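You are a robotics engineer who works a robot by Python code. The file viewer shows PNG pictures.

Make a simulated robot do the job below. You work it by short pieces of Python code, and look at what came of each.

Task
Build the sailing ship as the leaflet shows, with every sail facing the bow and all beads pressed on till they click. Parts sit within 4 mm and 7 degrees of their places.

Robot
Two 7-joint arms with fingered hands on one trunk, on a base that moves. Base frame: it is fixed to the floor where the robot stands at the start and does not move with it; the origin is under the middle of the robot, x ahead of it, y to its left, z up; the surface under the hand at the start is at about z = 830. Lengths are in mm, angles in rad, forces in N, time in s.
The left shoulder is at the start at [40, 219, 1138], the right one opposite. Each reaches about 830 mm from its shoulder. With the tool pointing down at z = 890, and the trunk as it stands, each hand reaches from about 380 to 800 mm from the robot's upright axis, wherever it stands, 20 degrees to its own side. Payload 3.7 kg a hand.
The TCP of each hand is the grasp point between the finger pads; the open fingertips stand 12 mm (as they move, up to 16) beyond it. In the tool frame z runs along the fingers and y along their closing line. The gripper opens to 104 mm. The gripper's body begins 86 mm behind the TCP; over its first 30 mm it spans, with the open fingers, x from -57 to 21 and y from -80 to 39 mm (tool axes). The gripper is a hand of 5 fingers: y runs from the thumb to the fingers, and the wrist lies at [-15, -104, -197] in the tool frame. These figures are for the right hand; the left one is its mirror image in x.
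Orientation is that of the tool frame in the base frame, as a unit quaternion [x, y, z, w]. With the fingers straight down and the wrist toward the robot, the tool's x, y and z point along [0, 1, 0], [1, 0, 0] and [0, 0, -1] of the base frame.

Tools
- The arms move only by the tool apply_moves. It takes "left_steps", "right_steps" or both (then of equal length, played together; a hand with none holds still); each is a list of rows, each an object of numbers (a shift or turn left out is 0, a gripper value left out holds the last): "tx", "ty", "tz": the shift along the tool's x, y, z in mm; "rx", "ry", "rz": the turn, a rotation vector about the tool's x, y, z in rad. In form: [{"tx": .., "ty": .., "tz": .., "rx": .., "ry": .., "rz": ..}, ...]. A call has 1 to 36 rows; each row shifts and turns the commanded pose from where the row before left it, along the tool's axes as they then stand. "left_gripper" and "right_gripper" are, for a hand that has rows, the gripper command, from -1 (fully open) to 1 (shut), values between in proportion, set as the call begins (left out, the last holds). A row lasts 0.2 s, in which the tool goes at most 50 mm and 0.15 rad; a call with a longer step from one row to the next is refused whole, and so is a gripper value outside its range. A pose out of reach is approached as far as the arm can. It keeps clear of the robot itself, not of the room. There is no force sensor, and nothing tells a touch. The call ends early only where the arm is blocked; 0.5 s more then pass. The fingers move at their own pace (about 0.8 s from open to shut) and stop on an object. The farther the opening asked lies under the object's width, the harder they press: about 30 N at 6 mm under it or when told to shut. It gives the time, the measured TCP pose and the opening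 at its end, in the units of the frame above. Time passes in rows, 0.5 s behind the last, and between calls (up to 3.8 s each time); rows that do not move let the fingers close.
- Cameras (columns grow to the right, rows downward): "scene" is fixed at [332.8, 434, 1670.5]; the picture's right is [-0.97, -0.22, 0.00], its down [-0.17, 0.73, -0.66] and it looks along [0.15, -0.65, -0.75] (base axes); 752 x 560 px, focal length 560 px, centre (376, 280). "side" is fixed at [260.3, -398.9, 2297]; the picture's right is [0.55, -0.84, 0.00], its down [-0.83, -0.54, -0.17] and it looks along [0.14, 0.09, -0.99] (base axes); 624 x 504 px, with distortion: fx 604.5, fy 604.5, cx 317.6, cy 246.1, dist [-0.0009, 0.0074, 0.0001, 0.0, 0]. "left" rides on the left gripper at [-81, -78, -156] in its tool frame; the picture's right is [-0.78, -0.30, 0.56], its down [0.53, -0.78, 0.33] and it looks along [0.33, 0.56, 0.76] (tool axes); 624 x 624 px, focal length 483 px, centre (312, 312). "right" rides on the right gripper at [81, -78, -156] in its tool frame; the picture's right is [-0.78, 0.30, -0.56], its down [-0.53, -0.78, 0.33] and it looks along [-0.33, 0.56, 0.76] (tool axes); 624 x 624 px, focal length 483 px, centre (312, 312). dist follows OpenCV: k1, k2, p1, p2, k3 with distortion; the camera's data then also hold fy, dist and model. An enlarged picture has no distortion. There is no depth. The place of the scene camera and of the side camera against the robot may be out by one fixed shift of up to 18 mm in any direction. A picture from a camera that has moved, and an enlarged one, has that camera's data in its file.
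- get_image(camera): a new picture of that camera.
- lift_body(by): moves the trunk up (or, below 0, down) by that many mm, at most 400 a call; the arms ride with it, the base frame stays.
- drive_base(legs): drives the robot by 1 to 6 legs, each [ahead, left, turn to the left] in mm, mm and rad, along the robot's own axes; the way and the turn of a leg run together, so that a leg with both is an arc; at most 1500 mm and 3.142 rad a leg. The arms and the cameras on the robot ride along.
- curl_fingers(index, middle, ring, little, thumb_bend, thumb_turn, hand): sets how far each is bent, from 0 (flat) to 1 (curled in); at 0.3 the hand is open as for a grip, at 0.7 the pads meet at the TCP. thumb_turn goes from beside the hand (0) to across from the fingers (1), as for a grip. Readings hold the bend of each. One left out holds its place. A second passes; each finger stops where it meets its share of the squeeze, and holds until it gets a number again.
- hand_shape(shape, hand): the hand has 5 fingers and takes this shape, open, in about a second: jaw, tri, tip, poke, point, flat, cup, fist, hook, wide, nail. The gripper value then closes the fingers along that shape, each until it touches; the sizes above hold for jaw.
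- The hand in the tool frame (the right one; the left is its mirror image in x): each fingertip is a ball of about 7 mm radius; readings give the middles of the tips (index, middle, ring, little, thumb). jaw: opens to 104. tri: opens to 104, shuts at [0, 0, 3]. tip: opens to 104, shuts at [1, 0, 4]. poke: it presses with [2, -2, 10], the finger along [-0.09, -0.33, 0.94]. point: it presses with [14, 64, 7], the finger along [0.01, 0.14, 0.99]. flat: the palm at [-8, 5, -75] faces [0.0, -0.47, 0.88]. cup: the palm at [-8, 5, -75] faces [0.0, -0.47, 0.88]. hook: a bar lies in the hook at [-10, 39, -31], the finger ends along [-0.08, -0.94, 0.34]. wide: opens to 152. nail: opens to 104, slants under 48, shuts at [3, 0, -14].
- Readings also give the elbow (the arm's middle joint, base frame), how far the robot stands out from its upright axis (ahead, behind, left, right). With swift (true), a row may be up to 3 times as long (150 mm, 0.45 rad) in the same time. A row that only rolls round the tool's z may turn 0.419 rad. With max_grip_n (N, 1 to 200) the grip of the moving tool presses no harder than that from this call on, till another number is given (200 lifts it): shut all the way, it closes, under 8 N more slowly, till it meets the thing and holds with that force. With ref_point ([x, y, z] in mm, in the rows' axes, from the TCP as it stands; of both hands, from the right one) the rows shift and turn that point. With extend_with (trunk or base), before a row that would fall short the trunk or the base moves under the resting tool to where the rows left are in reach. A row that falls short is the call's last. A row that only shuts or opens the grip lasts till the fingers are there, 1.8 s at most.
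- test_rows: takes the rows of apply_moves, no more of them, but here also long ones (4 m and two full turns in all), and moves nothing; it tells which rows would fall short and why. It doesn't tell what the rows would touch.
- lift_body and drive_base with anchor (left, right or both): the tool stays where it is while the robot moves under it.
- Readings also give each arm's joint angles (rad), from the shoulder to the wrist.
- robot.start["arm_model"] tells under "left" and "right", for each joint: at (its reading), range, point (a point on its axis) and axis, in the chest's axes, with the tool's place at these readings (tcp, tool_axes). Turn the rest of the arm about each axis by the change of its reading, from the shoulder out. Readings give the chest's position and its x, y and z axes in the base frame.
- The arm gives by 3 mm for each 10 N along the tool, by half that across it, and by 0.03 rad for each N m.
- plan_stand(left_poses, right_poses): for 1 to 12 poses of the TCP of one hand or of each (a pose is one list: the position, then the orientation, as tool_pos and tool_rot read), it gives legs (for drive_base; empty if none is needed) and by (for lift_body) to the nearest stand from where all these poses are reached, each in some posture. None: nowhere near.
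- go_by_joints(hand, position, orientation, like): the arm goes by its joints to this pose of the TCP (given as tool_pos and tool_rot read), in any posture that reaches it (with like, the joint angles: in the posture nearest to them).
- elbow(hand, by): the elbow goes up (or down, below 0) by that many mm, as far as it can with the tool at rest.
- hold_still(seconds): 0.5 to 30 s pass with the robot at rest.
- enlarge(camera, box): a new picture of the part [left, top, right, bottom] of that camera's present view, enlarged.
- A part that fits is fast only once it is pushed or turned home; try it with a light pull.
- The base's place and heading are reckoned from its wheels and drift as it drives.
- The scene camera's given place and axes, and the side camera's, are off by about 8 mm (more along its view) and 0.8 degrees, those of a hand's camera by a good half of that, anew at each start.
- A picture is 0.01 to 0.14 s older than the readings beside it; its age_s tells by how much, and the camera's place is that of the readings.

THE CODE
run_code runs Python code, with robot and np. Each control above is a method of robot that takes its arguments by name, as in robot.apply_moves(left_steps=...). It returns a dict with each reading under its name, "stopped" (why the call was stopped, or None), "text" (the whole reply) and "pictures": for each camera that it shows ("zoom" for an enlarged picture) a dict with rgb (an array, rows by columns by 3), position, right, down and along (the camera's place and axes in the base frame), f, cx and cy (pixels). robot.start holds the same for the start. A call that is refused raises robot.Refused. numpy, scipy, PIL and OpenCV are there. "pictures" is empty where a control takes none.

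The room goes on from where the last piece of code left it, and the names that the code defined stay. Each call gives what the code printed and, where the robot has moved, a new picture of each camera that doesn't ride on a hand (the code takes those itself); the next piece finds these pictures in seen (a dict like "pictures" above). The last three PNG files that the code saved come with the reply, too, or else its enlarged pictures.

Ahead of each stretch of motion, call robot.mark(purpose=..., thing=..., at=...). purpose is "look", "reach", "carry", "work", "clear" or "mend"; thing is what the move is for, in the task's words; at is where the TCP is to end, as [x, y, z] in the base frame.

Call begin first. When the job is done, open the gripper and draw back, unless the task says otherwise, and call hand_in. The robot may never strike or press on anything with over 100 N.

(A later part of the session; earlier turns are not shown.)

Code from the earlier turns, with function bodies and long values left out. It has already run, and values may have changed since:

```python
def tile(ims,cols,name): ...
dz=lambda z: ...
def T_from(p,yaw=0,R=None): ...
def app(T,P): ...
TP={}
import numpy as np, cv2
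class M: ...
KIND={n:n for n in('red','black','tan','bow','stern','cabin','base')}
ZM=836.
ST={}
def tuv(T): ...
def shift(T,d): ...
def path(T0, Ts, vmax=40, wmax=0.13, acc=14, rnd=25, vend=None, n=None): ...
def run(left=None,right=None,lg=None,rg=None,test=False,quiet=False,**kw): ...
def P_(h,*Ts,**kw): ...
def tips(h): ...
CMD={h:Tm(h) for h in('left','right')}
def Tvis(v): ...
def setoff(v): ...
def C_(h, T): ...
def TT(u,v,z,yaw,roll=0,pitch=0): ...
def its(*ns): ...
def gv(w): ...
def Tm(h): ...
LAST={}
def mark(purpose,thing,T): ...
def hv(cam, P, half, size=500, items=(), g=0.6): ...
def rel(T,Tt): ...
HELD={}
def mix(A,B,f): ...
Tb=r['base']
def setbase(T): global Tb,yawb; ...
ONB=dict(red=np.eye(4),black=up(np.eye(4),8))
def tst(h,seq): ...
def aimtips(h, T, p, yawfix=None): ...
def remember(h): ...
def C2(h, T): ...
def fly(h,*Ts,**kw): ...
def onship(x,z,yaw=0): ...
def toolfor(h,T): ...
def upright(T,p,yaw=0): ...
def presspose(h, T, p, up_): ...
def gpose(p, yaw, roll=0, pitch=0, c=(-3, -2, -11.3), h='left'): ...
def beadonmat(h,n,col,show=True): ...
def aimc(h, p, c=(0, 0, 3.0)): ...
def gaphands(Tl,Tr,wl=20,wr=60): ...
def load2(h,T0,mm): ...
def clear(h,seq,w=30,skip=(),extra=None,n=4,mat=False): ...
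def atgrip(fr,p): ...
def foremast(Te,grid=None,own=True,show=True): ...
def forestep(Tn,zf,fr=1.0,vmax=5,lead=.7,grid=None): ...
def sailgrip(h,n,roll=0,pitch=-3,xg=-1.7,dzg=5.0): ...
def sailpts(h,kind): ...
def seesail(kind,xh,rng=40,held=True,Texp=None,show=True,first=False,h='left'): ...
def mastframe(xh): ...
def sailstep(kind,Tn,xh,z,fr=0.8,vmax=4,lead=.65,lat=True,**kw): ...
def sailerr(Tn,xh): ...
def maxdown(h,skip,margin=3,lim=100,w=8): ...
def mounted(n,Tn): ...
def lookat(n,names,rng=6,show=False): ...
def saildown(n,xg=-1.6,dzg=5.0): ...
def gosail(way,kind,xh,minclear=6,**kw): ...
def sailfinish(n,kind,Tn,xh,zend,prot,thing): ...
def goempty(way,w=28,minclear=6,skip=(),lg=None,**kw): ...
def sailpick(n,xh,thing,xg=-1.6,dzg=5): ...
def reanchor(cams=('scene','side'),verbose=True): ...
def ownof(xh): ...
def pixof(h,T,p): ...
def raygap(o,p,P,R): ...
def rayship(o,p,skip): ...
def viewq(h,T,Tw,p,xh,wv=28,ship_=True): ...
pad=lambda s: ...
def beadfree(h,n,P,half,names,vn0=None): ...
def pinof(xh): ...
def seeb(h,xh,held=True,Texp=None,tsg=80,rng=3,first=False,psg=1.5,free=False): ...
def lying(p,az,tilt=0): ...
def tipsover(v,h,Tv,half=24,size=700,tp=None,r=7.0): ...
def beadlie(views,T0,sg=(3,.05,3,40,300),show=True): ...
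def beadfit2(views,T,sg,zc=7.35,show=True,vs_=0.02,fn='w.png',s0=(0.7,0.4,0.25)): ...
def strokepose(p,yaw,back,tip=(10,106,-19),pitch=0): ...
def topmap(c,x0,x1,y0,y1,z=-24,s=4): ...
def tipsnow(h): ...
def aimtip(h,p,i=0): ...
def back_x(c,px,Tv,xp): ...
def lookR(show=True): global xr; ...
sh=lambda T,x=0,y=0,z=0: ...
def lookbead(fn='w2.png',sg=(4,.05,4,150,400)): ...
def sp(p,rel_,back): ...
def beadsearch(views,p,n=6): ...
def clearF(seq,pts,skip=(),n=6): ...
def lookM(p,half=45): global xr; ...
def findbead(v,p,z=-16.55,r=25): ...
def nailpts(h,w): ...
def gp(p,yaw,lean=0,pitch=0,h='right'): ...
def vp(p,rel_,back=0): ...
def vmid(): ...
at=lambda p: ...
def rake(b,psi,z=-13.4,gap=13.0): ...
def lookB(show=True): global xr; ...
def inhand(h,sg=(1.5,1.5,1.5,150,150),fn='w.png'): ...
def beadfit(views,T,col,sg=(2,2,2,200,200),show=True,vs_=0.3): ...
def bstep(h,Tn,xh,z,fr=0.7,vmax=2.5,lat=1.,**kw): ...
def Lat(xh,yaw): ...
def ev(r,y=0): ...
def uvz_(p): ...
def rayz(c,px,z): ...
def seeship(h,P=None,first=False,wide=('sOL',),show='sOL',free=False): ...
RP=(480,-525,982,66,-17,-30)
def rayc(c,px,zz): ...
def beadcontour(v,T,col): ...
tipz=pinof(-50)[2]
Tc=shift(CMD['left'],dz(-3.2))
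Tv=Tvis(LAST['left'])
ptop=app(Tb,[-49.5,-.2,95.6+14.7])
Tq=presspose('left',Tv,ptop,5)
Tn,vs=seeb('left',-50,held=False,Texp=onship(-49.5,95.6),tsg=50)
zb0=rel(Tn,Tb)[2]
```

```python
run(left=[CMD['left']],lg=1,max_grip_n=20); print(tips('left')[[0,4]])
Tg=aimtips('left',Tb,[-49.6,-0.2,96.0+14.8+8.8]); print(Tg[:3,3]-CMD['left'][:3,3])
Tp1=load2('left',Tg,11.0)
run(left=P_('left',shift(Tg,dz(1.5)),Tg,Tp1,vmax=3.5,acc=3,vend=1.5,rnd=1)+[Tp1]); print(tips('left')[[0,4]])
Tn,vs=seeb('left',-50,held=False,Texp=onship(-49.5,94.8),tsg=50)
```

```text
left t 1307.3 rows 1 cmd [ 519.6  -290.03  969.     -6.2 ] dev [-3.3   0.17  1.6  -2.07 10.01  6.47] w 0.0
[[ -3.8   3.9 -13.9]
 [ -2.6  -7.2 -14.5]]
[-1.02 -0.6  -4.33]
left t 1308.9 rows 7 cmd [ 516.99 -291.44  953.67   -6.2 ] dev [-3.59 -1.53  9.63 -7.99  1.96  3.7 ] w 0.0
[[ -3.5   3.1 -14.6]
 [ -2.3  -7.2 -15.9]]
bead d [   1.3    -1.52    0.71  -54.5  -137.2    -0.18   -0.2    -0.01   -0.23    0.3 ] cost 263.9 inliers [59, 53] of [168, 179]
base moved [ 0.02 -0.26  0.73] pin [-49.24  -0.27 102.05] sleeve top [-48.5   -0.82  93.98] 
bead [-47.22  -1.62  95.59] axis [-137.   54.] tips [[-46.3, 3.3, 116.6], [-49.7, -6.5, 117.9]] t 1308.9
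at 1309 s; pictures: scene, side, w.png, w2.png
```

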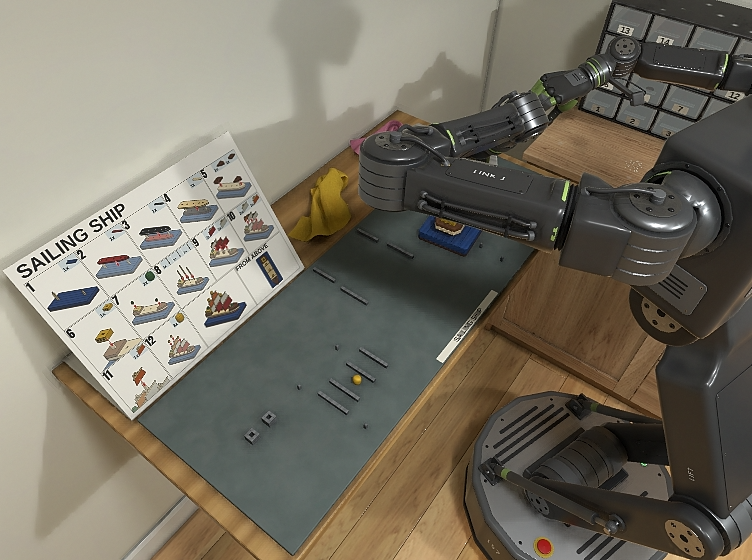

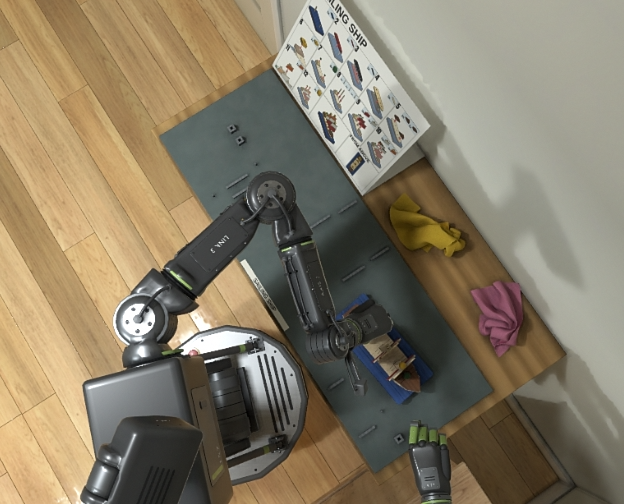

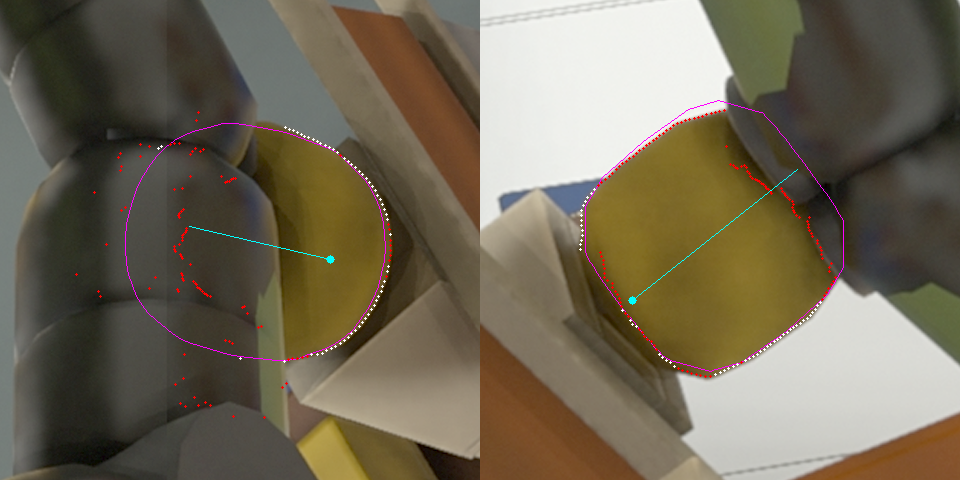

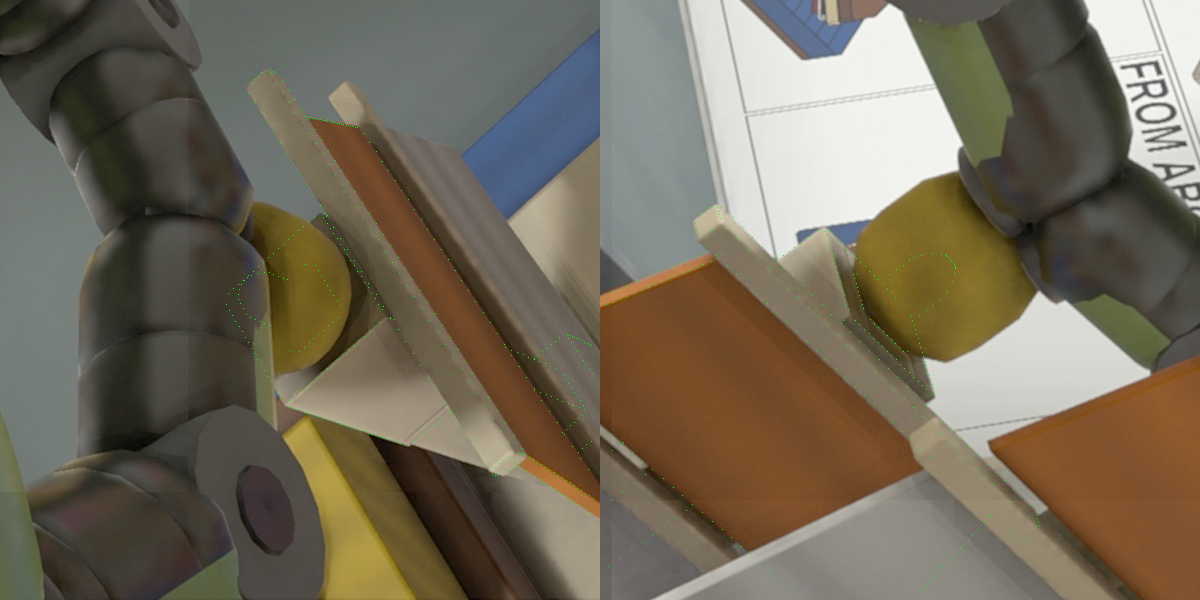

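```python
run(left=P_('left',shift(Tg,dz(2)),vmax=7,acc=5))
run(left=[CMD['left']],lg=gv(22)); print(tips('left')[[0,4]])
Tn,vs=seeb('left',-50,held=False,Texp=onship(-49.5,95.0),tsg=40); print(zb0,rel(Tn,Tb)[2])
```

```text
left t 1309.9 rows 3 cmd [ 518.9  -290.99  966.67   -6.2 ] dev [-2.99  0.52  1.73 -1.64  7.21  6.47] w 0.0
left t 1311.2 rows 1 cmd [ 518.9  -290.99  966.67   -6.2 ] dev [-2.75  0.73  1.63 -1.64  7.21  6.47] w 23.3
[[ -3.2  19.1 -12.9]
 [ -1.6 -19.  -14.9]]
bead d [  0.32  -0.31  -0.13  -2.6  -10.8   -0.02  -0.04  -0.    -0.13   0.09] cost 74.4 inliers [140, 100] of [180, 180]
base moved [ 0.19  0.05 -0.34] pin [-49.3   -0.26 102.05] sleeve top [-49.47  -0.44  94.02] 
bead [-49.28  -0.39  94.87] axis [-11.   3.] tips [[-44.4, 20.2, 119.7], [-54.2, -16.6, 121.7]] t 1311.2
96.03187688865751 94.8677139708251
at 1311 s; pictures: scene, side, w.png, w2.png
```

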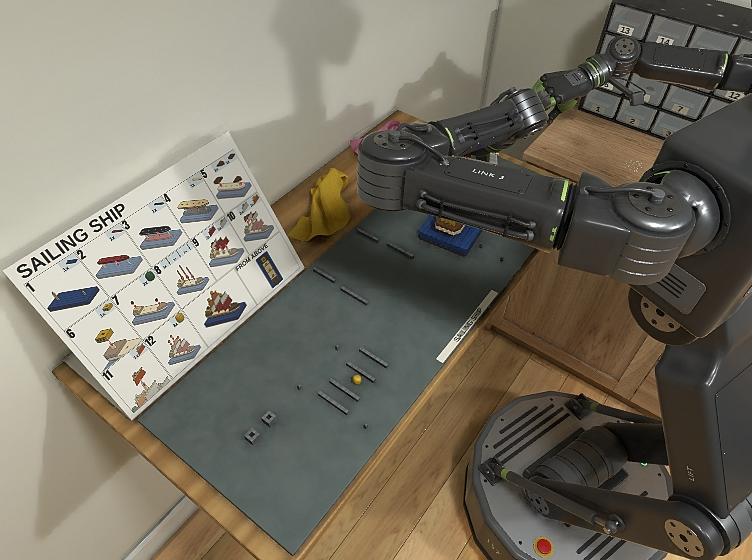

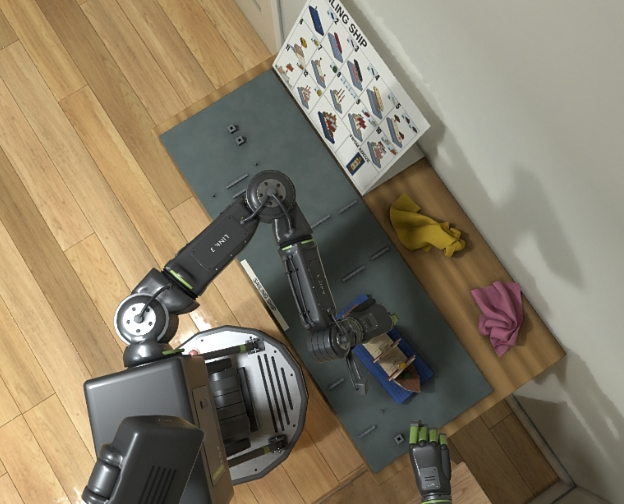

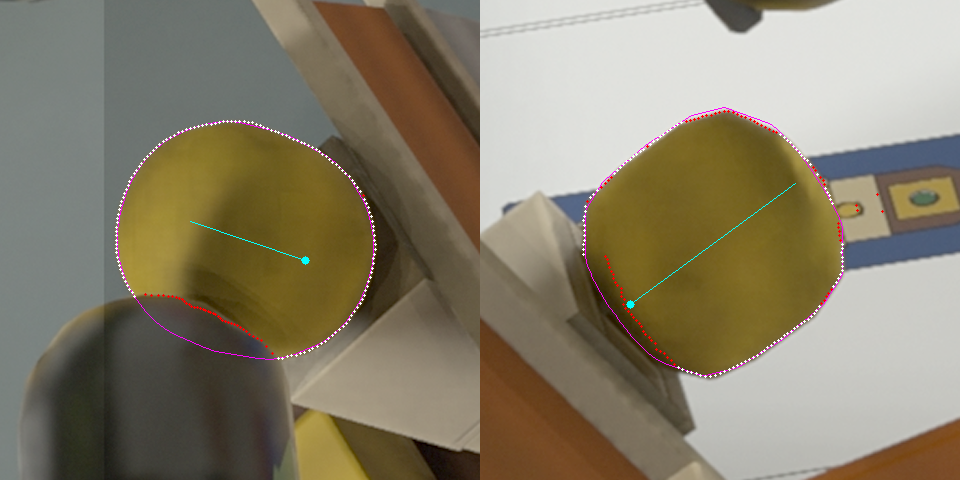

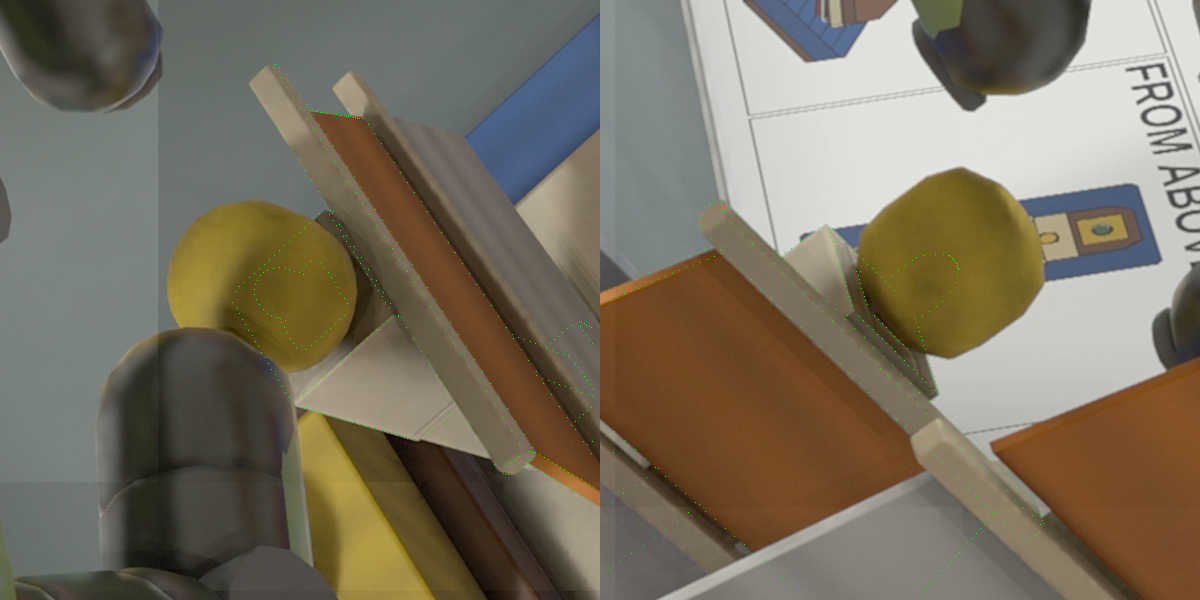

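```python
Tg2=aimtips('left',Tb,[-49.4,-0.3,94.8+10.8])
mark('work','yellow bead',Tg2)
run(left=P_('left',shift(Tg2,dz(11)),Tg2,vmax=7,acc=5,vend=3,rnd=2))
run(left=[CMD['left']]*3,lg=gv(9),max_grip_n=2); print(tips('left')[[0,4]])
ONB0={k:v.copy() for k,v in ONB.items()}; Tpl=CMD['left'].copy()
run(left=[shift(Tpl,dz(z)) for z in(1.5,2.8,3.5)]); print(tips('left')[[0,4]])
Tn,vs=seeb('left',-50,held=False,Texp=onship(-49.5,97.5),tsg=30,free=True)
print({n:round(ONB[n][2,3]-ONB0[n][2,3],2) for n in ownof(-50)})
```

```text
left t 1312.3 rows 4 cmd [ 516.78 -291.11  951.55   -6.2 ] dev [-4.26 -0.84  1.25 -1.64  7.21  6.47] w 23.3
left t 1313.7 rows 3 cmd [ 516.78 -291.11  951.55   -6.2 ] dev [-4.3  -0.75  1.35 -1.64  7.21  6.47] w 11.2
[[ -3.4  12.1 -13.1]
 [ -1.8 -15.1 -15.6]]
left t 1314.8 rows 3 cmd [ 516.78 -291.11  955.05   -6.2 ] dev [-3.74 -0.28  2.15 -1.64  7.21  6.47] w 11.1
[[ -3.4  12.1 -13.1]
 [ -1.8 -15.1 -15.6]]
bead d [  0.45  -1.52  -0.26   3.64 -24.06  -0.02   0.04   0.07   0.05  -0.02] cost 108.1 inliers [130, 78] of [180, 176]
base moved [ 0.16 -0.11 -0.2 ] pin [-49.45  -0.66 103.66] sleeve top [-49.82  -0.57  94.45] 
bead [-49.04  -1.39  97.24] axis [-24.  -4.] tips [[-45.9, 10.8, 107.6], [-53.3, -15.5, 110.2]] t 1314.8
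{'mB': np.float64(1.61), 'sW2': np.float64(2.42), 'sO2': np.float64(0.43)}
at 1315 s; pictures: scene, side, w.png, w2.png
```

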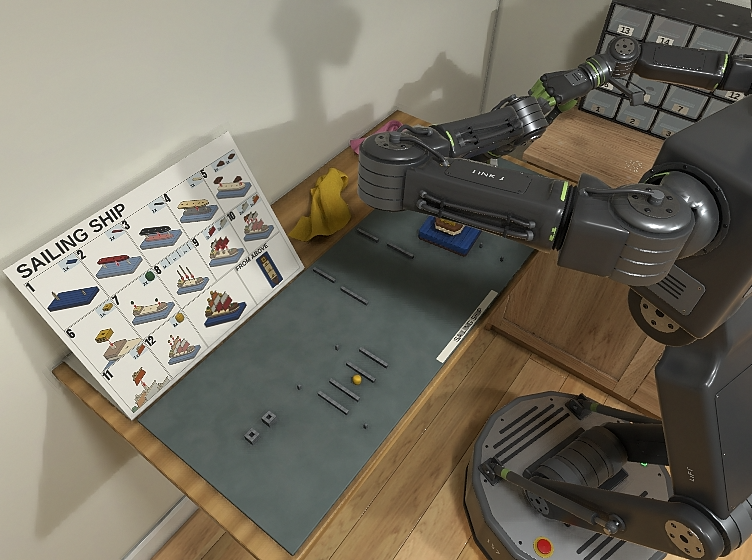

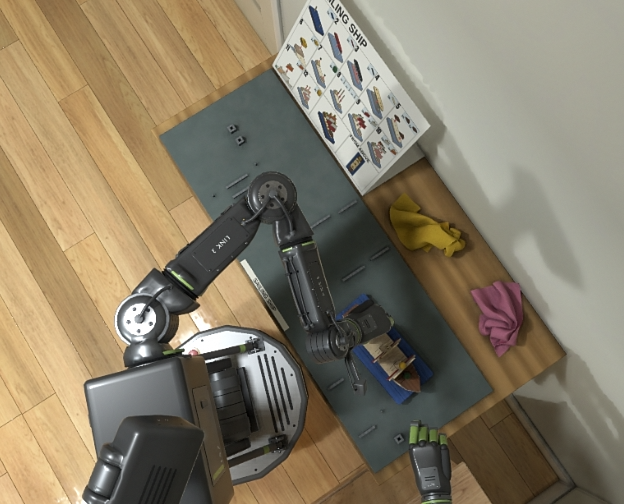

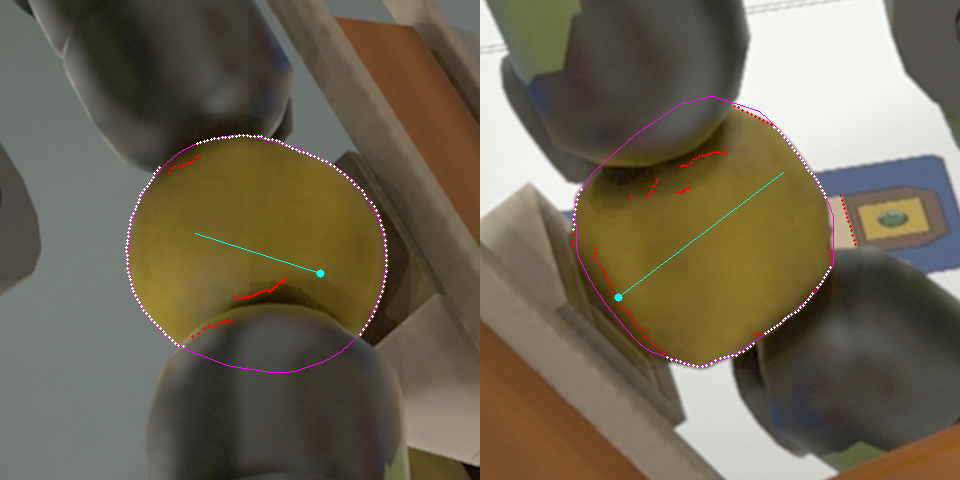

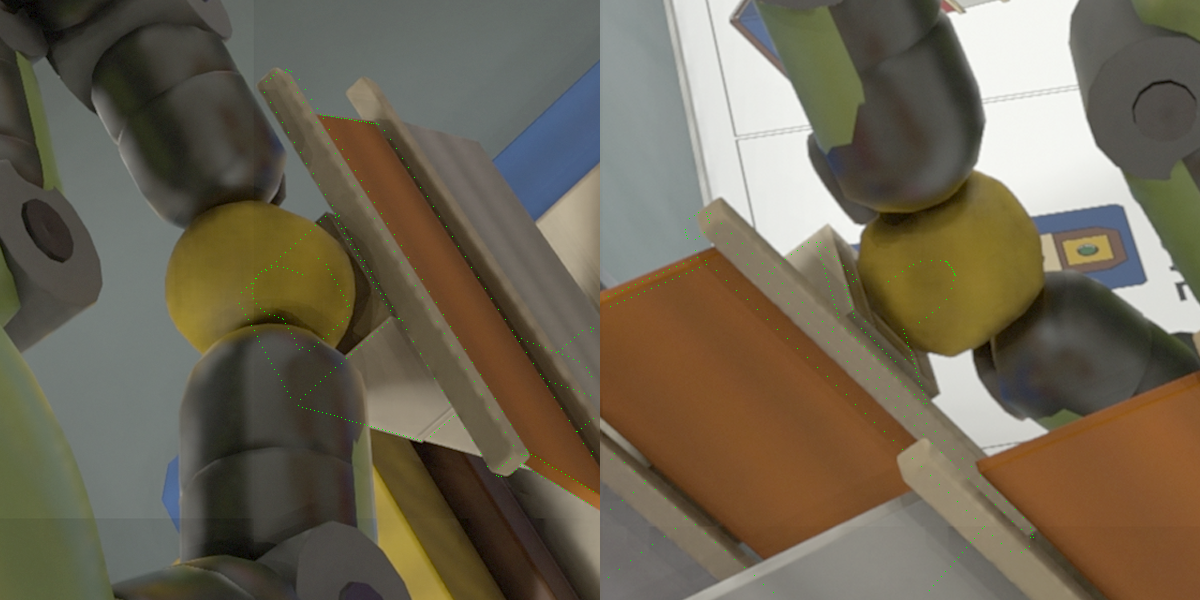

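```python
run(left=[shift(Tpl,dz(z)) for z in(2,0.3,-0.8)])
mark('clear','yellow bead',shift(Tpl,dz(25)))
run(left=[CMD['left']],lg=gv(22),max_grip_n=20); print(tips('left')[[0,4]])
for n in ownof(-50): ONB[n]=ONB0[n].copy()
setbase(Tb)
Tn,vs=seeb('left',-50,held=False,Texp=onship(-49.5,94.8),tsg=30,free=True); remember('left')
print({n:(round(float(ONB[n][2,3]),2),round(float(np.degrees(np.arctan2(ONB[n][1,0],ONB[n][0,0]))),1)) for n in ONB if KIND[n][:4] in('mast','sail')})
ONB['yM']=T_from([-49.5,-.3,94.6],0); setbase(Tb)
pL=TP['yL'][:3,3]; TgL=gpose(pL+dz(7.8),0,c=(-2.4,0,-12.2),h='left'); TvL=Tvis(LAST['left'])
wayL=[shift(TvL,dz(28)),TT(500,-170,985,-4),TT(462,70,935,0),shift(TgL,dz(52)),shift(TgL,dz(24))]
k=dict(vmax=44,wmax=.13,acc=8,vend=6,rnd=20)
sqL=path(TvL,wayL,**k); clear('left',sqL,w=24,skip=('yL',)); seqL=fly('left',*wayL,**k); tst('left',seqL+[C2('left',TgL)]); print([tuv(T).round().tolist() for T in sqL[:5]])
```

```text
left t 1315.8 rows 3 cmd [ 516.78 -291.11  950.75   -6.2 ] dev [-3.34  1.31  1.85 -1.64  7.21  6.47] w 11.1
left t 1317.1 rows 1 cmd [ 516.78 -291.11  950.75   -6.2 ] dev [-3.46  1.58  1.35 -1.64  7.21  6.47] w 24.2
[[ -1.8  19.7 -14.8]
 [ -2.  -20.2 -15. ]]
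bead d [-0.17 -0.41  0.12  6.26 -5.64 -0.01 -0.07  0.01 -0.14  0.11] cost 113.7 inliers [179, 85] of [180, 180]
base moved [-0.31 -0.02 -0.01] pin [-49.41  -0.35 102.09] sleeve top [-49.63  -0.23  93.98] 
bead [-49.32  -0.34  94.92] axis [-6. -6.] tips [[-46.5, 18.3, 105.8], [-54.9, -20.7, 106.1]] t 1317.1
{'mA': (25.02, 90.1), 'mB': (24.09, 89.4), 'mF': (24.14, 88.5), 'sRL': (37.95, 2.4), 'sW2': (37.84, -0.8), 'sRR': (37.98, 0.2), 'sW1': (77.97, 2.8), 'sO2': (69.97, -1.3), 'sWL': (77.94, 0.7), 'sOL': (109.99, -0.4)}
clear [((3.3, 0, 0), 'yM'), ((8.4, 0, 1), 'mB'), ((8.7, 0, 1), 'sO2'), ((31.8, 0, 1), 'sW2')]
19 left hand would fall short: row 8, 9, 10 (row 8: joint 4 at its end (1 is at the shoulder); short by 11.0 mm and 0.0 rad; another posture of the arm reaches the last pose; with extend_with the robot looks for a place from which the rows are in reach)
left 
[[513.0, -290.0, 958.0, -6.0], [513.0, -288.0, 969.0, -6.0], [511.0, -277.0, 980.0, -6.0], [509.0, -250.0, 982.0, -5.0], [505.0, -213.0, 983.0, -5.0]]
at 1317 s; pictures: scene, side, w.png, w2.png
```

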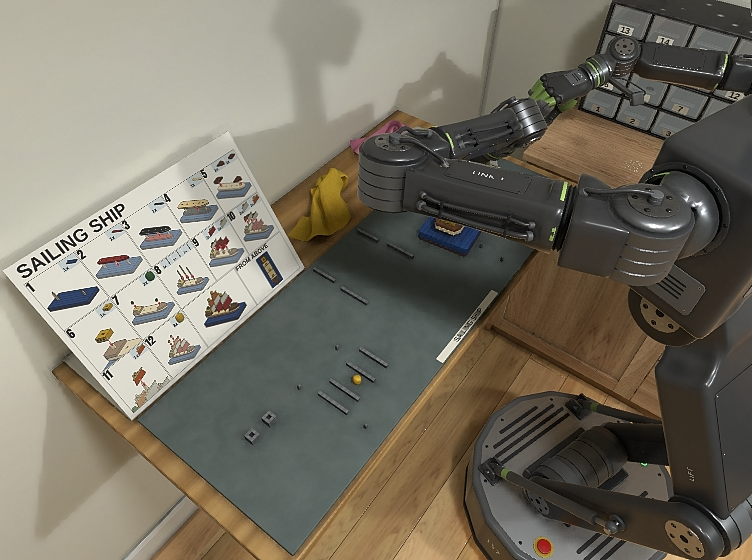

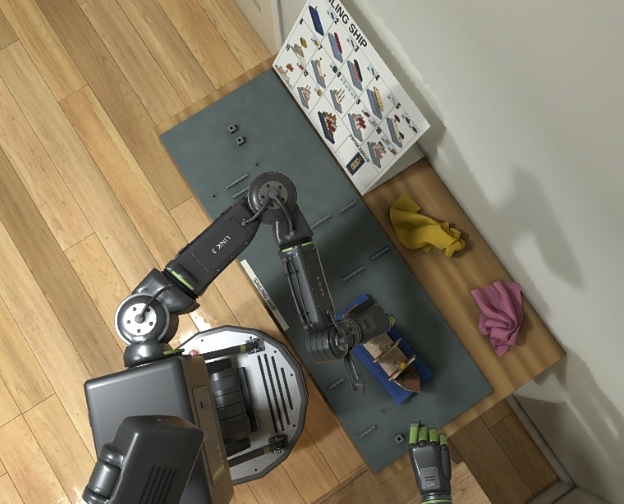

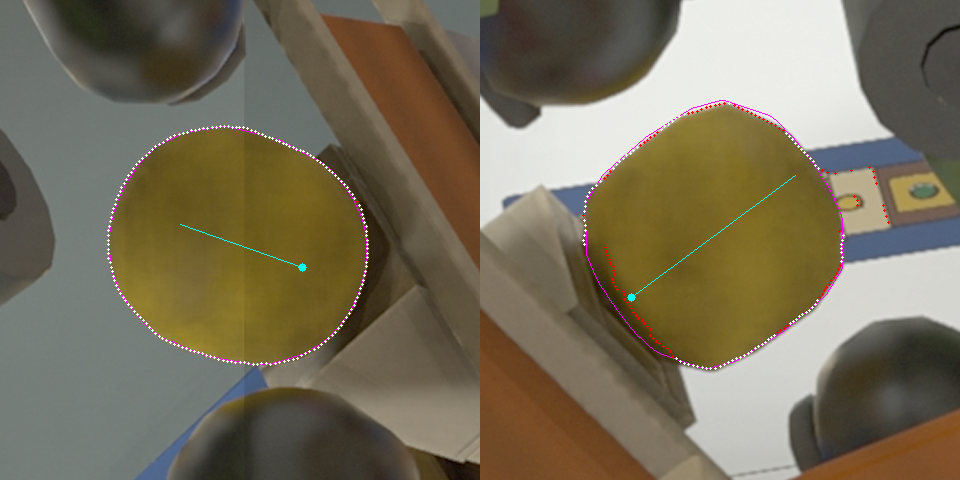

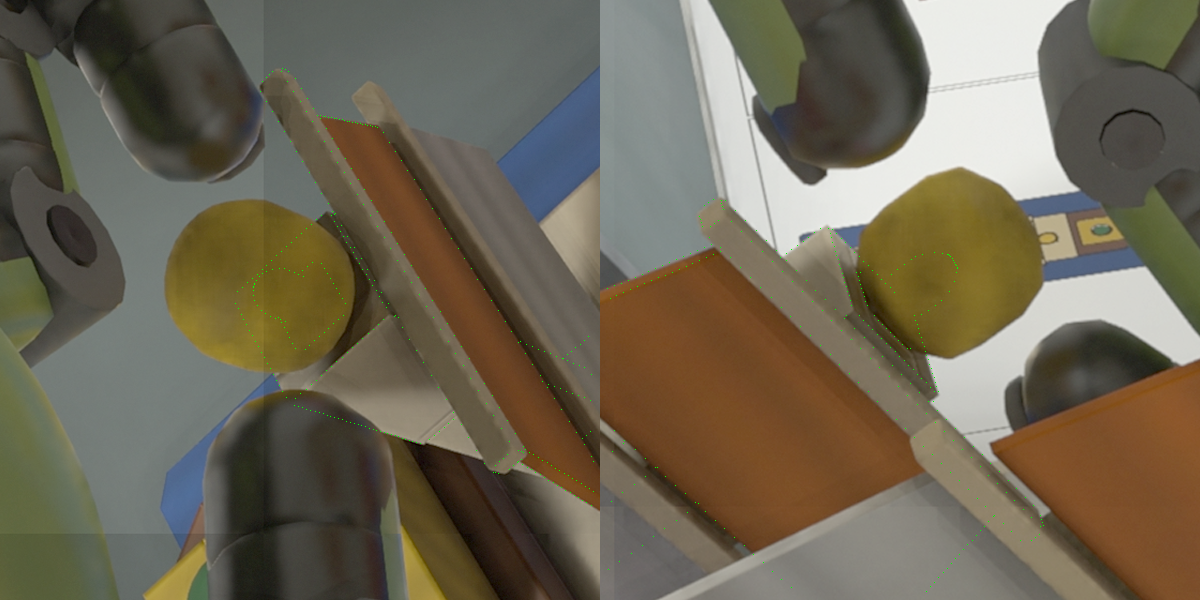

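```python
for (u1,u2,y1) in[(535,500,-10),(545,520,-12),(560,530,-12)]:
    wayL=[shift(TvL,dz(28)),TT(u1,-170,975,y1),TT(u2+15,-20,935,y1),TT(u2-30,95,905,-4),shift(TgL,dz(48)),shift(TgL,dz(24))]
    sqL=path(TvL,wayL,**k); clear('left',sqL,w=24,skip=('yL',)); seqL=fly('left',*wayL,**k); tst('left',seqL+[C2('left',TgL)])
```

```text
clear [((3.3, 0, 0), 'yM'), ((8.4, 0, 1), 'mB'), ((8.7, 0, 1), 'sO2'), ((31.8, 0, 1), 'sW2')]
19 every row is in reach
left 
clear [((3.3, 0, 0), 'yM'), ((8.5, 0, 1), 'mB'), ((8.8, 0, 1), 'sO2'), ((31.9, 0, 1), 'sW2')]
19 every row is in reach
left 
clear [((3.3, 0, 0), 'yM'), ((8.4, 0, 1), 'mB'), ((8.5, 0, 1), 'sO2'), ((31.6, 0, 1), 'sW2')]
20 every row is in reach
left
at 1317 s; pictures: scene, side
```

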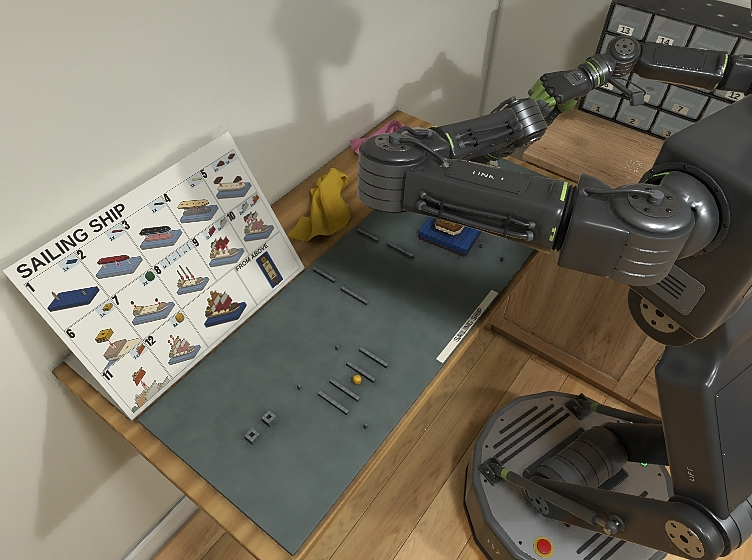

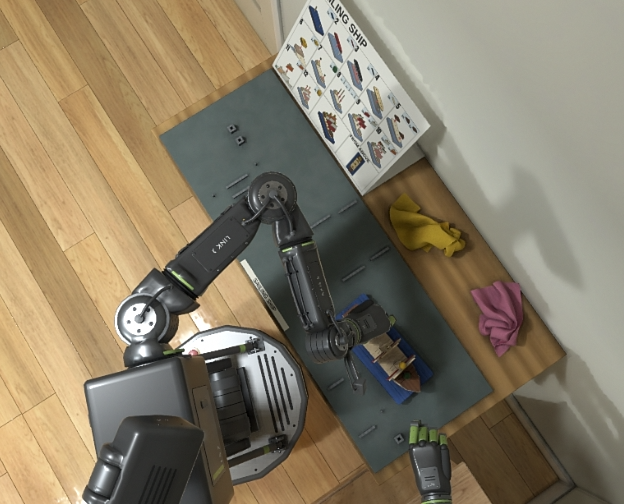

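```python
(u1,u2,y1)=(545,520,-12)
wayL=[shift(TvL,dz(30)),TT(u1,-170,978,y1),TT(u2+15,-20,935,y1),TT(u2-30,95,905,-4),shift(TgL,dz(48)),shift(TgL,dz(24))]
seqL=fly('left',*wayL,**k)
mark('reach','yellow bead',TgL)
run(left=seqL); print(tips('left')[[0,4]],ST['left_joint angles'])
x=beadonmat('left','yL','y'); x=beadonmat('left','yL','y')
tile([hv('left',TP['yL'][:3,3]+dz(7),70,700,its('yL'))],1,'w2.png')
```

```text
left t 1321.6 rows 18 cmd [456.02 138.58 856.34  -0.57] dev [-8.21  1.18  2.76  0.07  5.31  6.98] w 24.2
[[ -1.8  19.7 -14.8]
 [ -2.  -20.2 -15. ]] [1.489, 2.093, -2.135, 2.201, 0.572, -0.552, 0.986]
bead d [-1.29 -0.02  0.    0.05  0.06 -0.06 -0.   -0.  ] cost 43.5 inliers [147] of [180]
yL shift [-1.2 -0.5  0. ]
tool [449.03 139.74 858.11  -0.24] centre from tips (tool) [ 0.2   1.06 28.31]
bead d [ 0.01  0.02  0.    0.06  0.06 -0.05 -0.   -0.  ] cost 32.3 inliers [141] of [180]
yL shift [0. 0. 0.]
tool [449.03 139.74 858.11  -0.24] centre from tips (tool) [ 0.22  1.07 28.31]
at 1322 s; pictures: scene, side, w.png, w2.png
```

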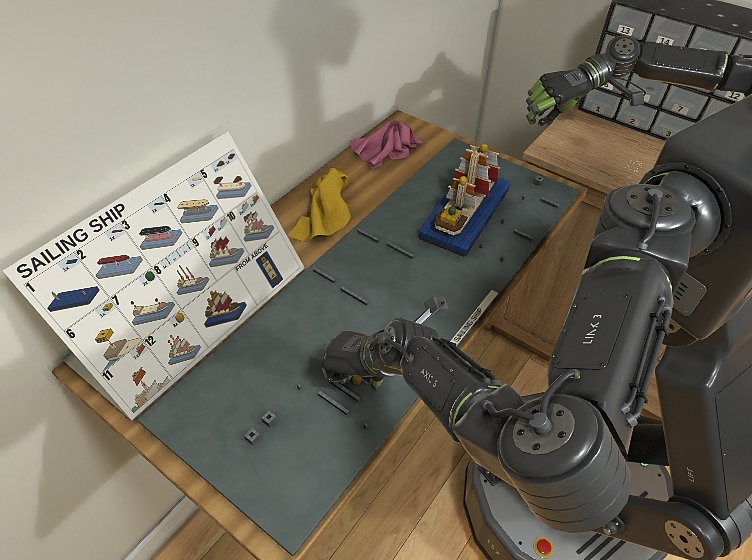

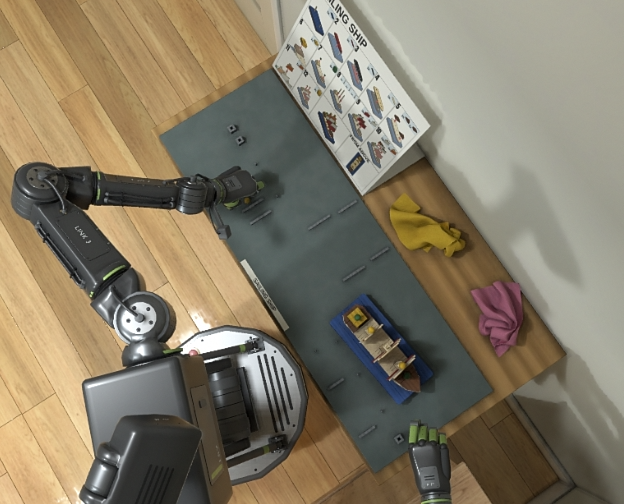

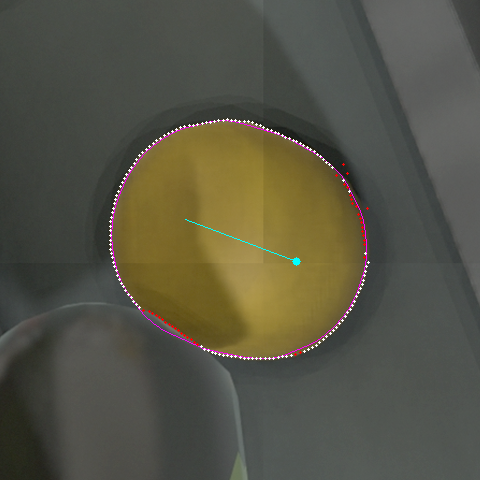

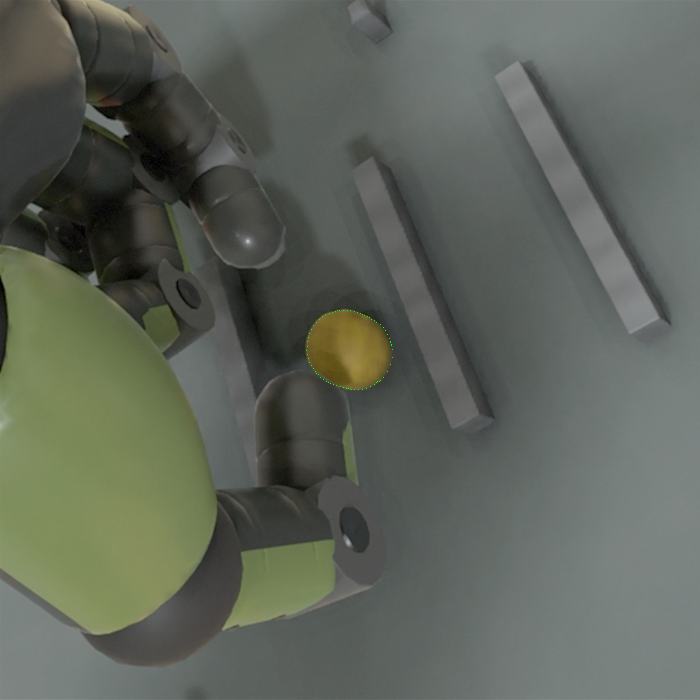

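```python
remember('left')
Tg=aimc('left',TP['yL'][:3,3]+dz(7.6),(0,0,2.9)); print(tuv(Tg))
run(left=P_('left',shift(Tg,dz(14)),Tg,vmax=8,acc=5,vend=3,rnd=3))
x=beadonmat('left','yL','y'); print(app(Tvis(x),tips('left'))[[0,4],2]-ZM)
tile([hv('left',TP['yL'][:3,3]+dz(8),32,700,its('yL'))],1,'w2.png')
```

```text
[457.2  138.79 831.14  -0.57]
left t 1322.9 rows 5 cmd [457.2  138.79 831.14  -0.57] dev [-7.59  0.11  2.76 -2.7   4.75  6.97] w 24.2
bead d [-1.53  0.73 -0.    0.01 -0.02  0.02  0.    0.  ] cost 62.6 inliers [97] of [180]
yL shift [-1.7  0.1 -0. ]
tool [448.29 138.72 833.27  -0.12] centre from tips (tool) [1.27 0.2  3.47]
[10.84 10.92]
at 1323 s; pictures: scene, side, w.png, w2.png
```

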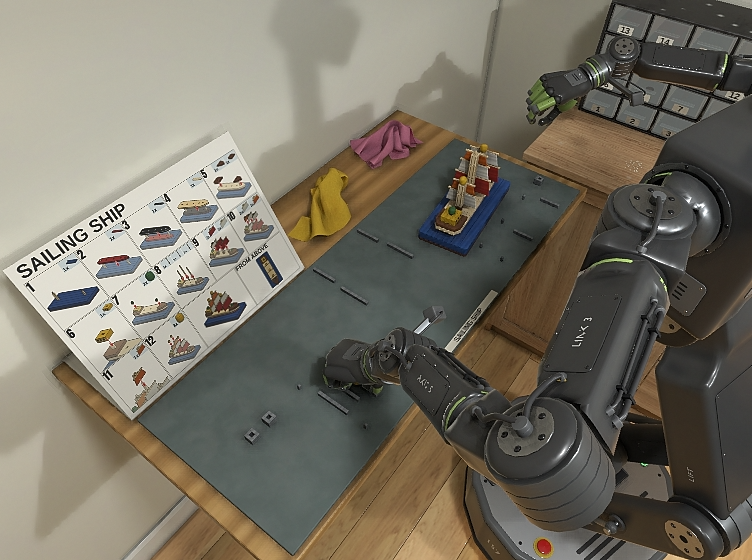

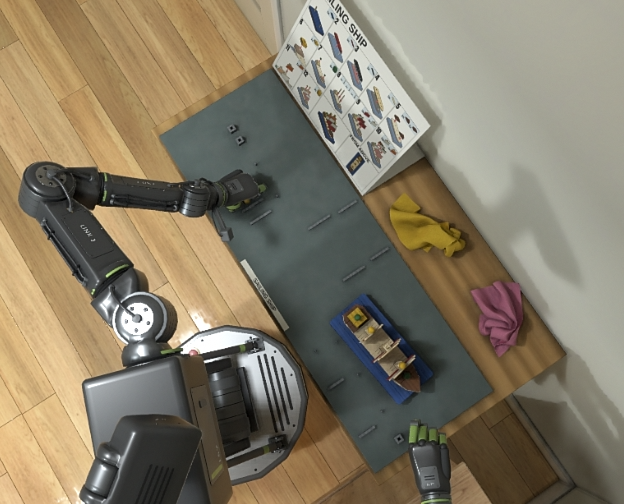

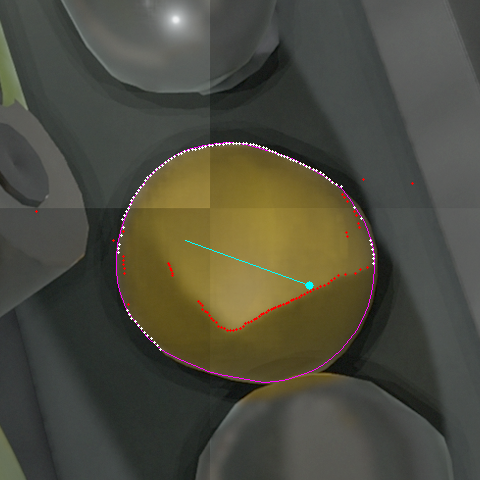

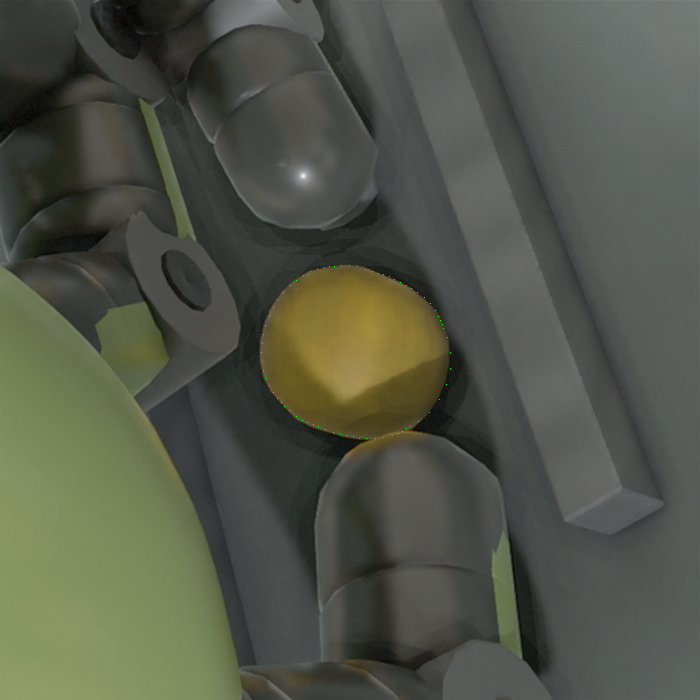

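```python
Tg=shift(CMD['left'],Tvis(x)[:3,:3]@np.array([1.8,0,0.]))
run(left=[Tg]*3,lg=gv(9),max_grip_n=2); print(tips('left')[[0,4]])
x=beadonmat('left','yL','y'); HELD['left']=np.linalg.inv(Tvis(x))@TP['yL']; print(app(HELD['left'],[0,0,7.35]))
tile([hv('left',TP['yL'][:3,3]+dz(8),32,700,its('yL'))],1,'w2.png')
```

```text
left t 1323.9 rows 3 cmd [457.2  140.59 831.14  -0.57] dev [-8.24  1.3   2.06  0.07  5.31  6.98] w 13.7
[[ -3.5  11.3 -14.5]
 [ -2.4 -16.  -15.6]]
bead d [ 3.77  0.53  0.01 -0.02  0.02 -0.07 -0.   -0.  ] cost 21.7 inliers [122] of [147]
yL shift [3.3 2.  0. ]
tool [450.97 141.6  833.65  -0.05] centre from tips (tool) [1.44 2.89 4.  ]
[ -1.51   0.54 -11.  ]
at 1324 s; pictures: scene, side, w.png, w2.png
```

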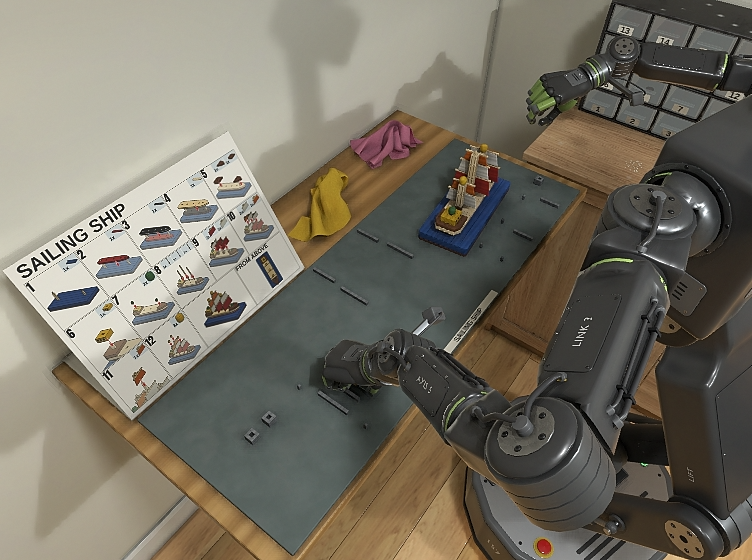

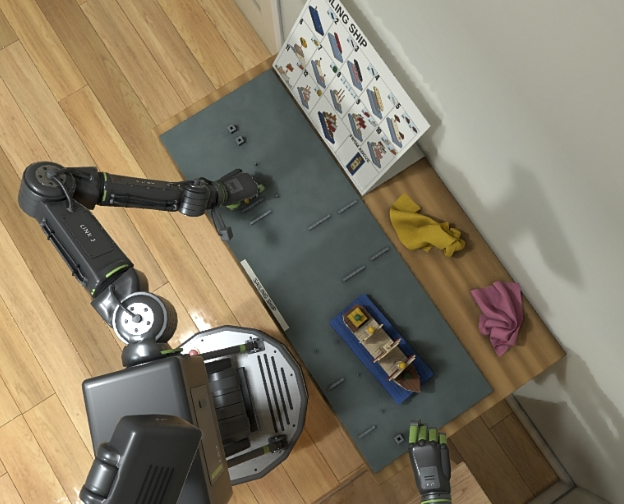

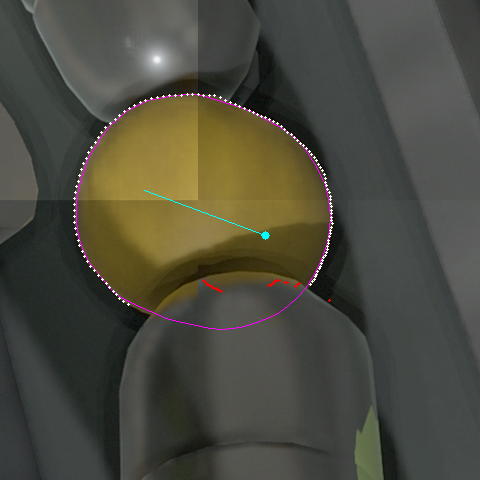

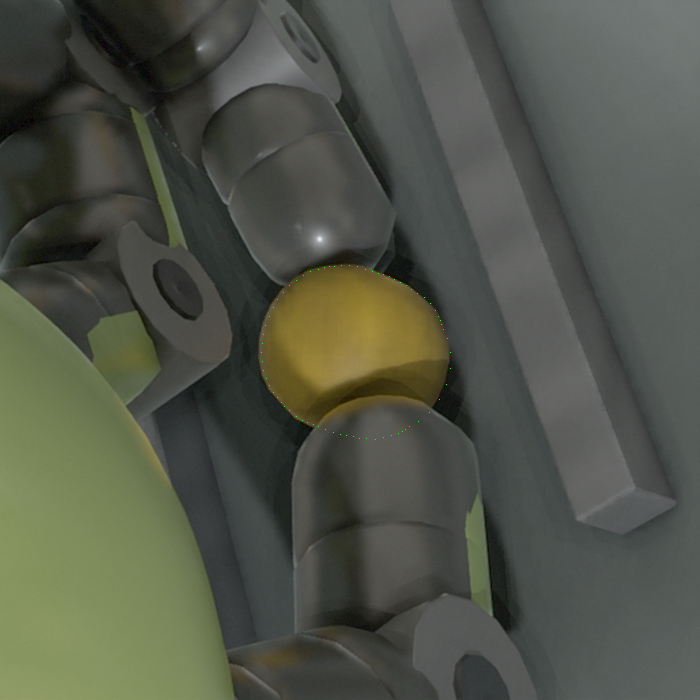

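```python
TPyL=TP.pop('yL')
mark('carry','yellow bead',onship(0,150))
run(left=P_('left',shift(CMD['left'],dz(32)),vmax=9,acc=4,vend=6)); print(tips('left')[[0,4]])
H,x=inhand('left',sg=(1.5,1.5,1.5,100,100))
```

```text
left t 1325.6 rows 6 cmd [457.2  140.59 863.14  -0.57] dev [-7.43 -0.31  0.06  0.07  5.31  6.98] w 11.1
[[ -3.5  11.3 -14.5]
 [ -2.7 -15.5 -14.5]]
bead d [-0.9   0.03  0.68 -5.47 12.48 -0.02  0.    0.  ] cost 16.3 inliers [132] of [153]
t 1325.6 w 11.1 centre [ -1.85  -0.29 -11.69] at y-plane [ -1.86  -0.3  -11.71] from tips [1.24 1.8  2.79] axis [ 0.01  0.01 -1.  ]
at 1326 s; pictures: scene, side, w.png
```

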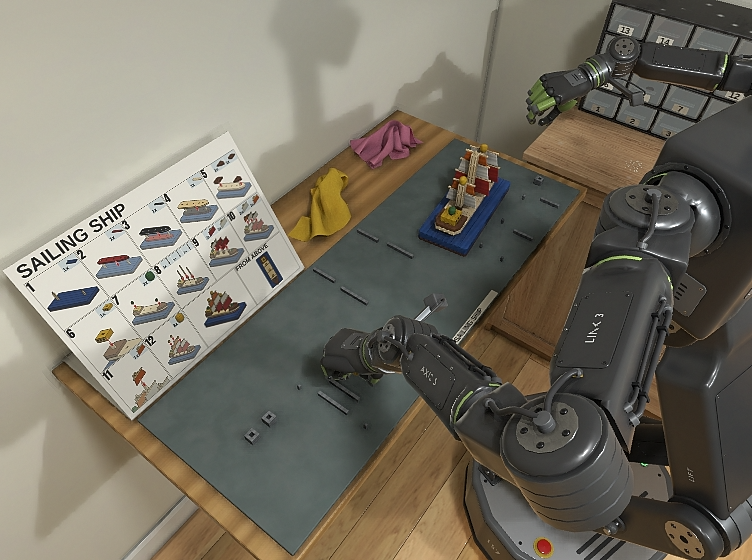

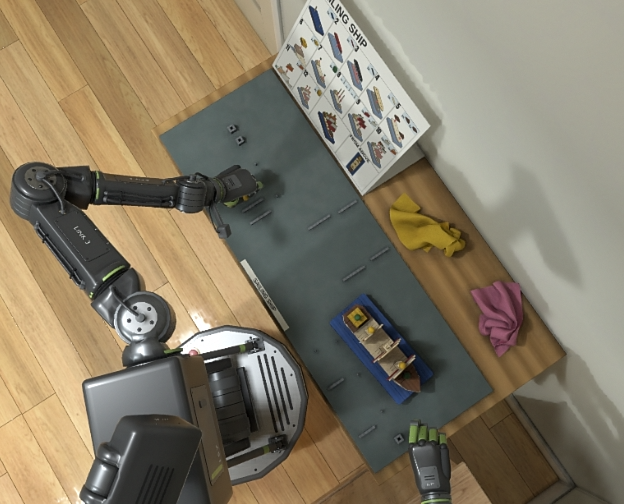

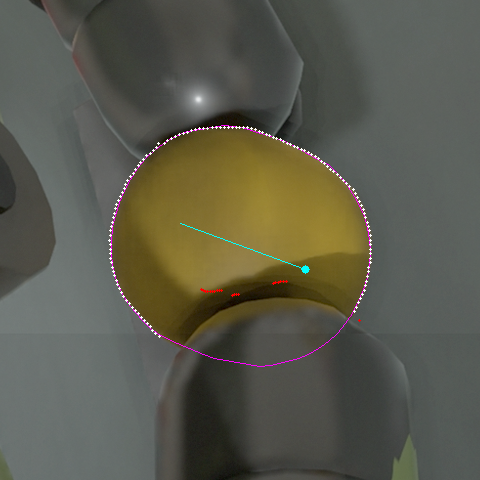

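```python
HELD['left']=H; LAST['left']=x; setoff(x)
Tn=Tvis(x)@HELD['left']; T0_=Tvis(x)
k=dict(vmax=36,wmax=.1,acc=6,vend=4,rnd=18)
for dy in(-10,-18):
    Tt=upright(Tn,app(Tb,pinof(0)+dz(6.5)),dy); Ttool=toolfor('left',Tt); print(tuv(Ttool),(Ttool[:3,2]*1000).round())
    way=[TT(492,85,900,-4),TT(540,-30,945,-12),TT(556,-170,1005,-14),mix(TT(545,-250,1028,-12),shift(Ttool,dz(22)),0.3),shift(Ttool,dz(19)),Ttool]
    sq=path(T0_,way,**k); clear('left',sq,w=13,extra=[list(app(HELD['left'],[0,0,7.]))+[7.5]],n=6); seq=fly('left',*way,**k); tst('left',seq+[shift(seq[-1],dz(-14)),shift(seq[-1],dz(14))]); print(min(gaphands(a,Tm('right'),13,26) for a in sq), ev(RP,dy)[1])
```

```text
[ 520.22 -340.29 1005.53  -10.2 ] [   16.    -0. -1000.]
clear [((6.1, 22, 28), 'mA'), ((14.0, 22, 28), 'sOL'), ((38.1, 22, 28), 'sWL'), ((43.3, 22, 0), 'yR'), ((51.6, 22, 0), 'mF'), ((54.5, 22, 0), 'sW1')]
25 every row is in reach
left 
122.3 ([300.0, 167.0], 340, 49, 8, 76, np.float64(9.5), 120, 32)
[ 520.47 -340.42 1005.53  -18.2 ] [   16.    -2. -1000.]
clear [((6.1, 22, 28), 'mA'), ((14.0, 22, 28), 'sOL'), ((38.1, 22, 28), 'sWL'), ((42.0, 22, 2), 'yR'), ((50.4, 22, 0), 'mF'), ((53.4, 22, 0), 'sW1')]
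25 every row is in reach
left 
134.3 ([300.0, 167.0], 340, 51, 8, 76, np.float64(10.5), 132, 32)
at 1326 s; pictures: scene, side
```

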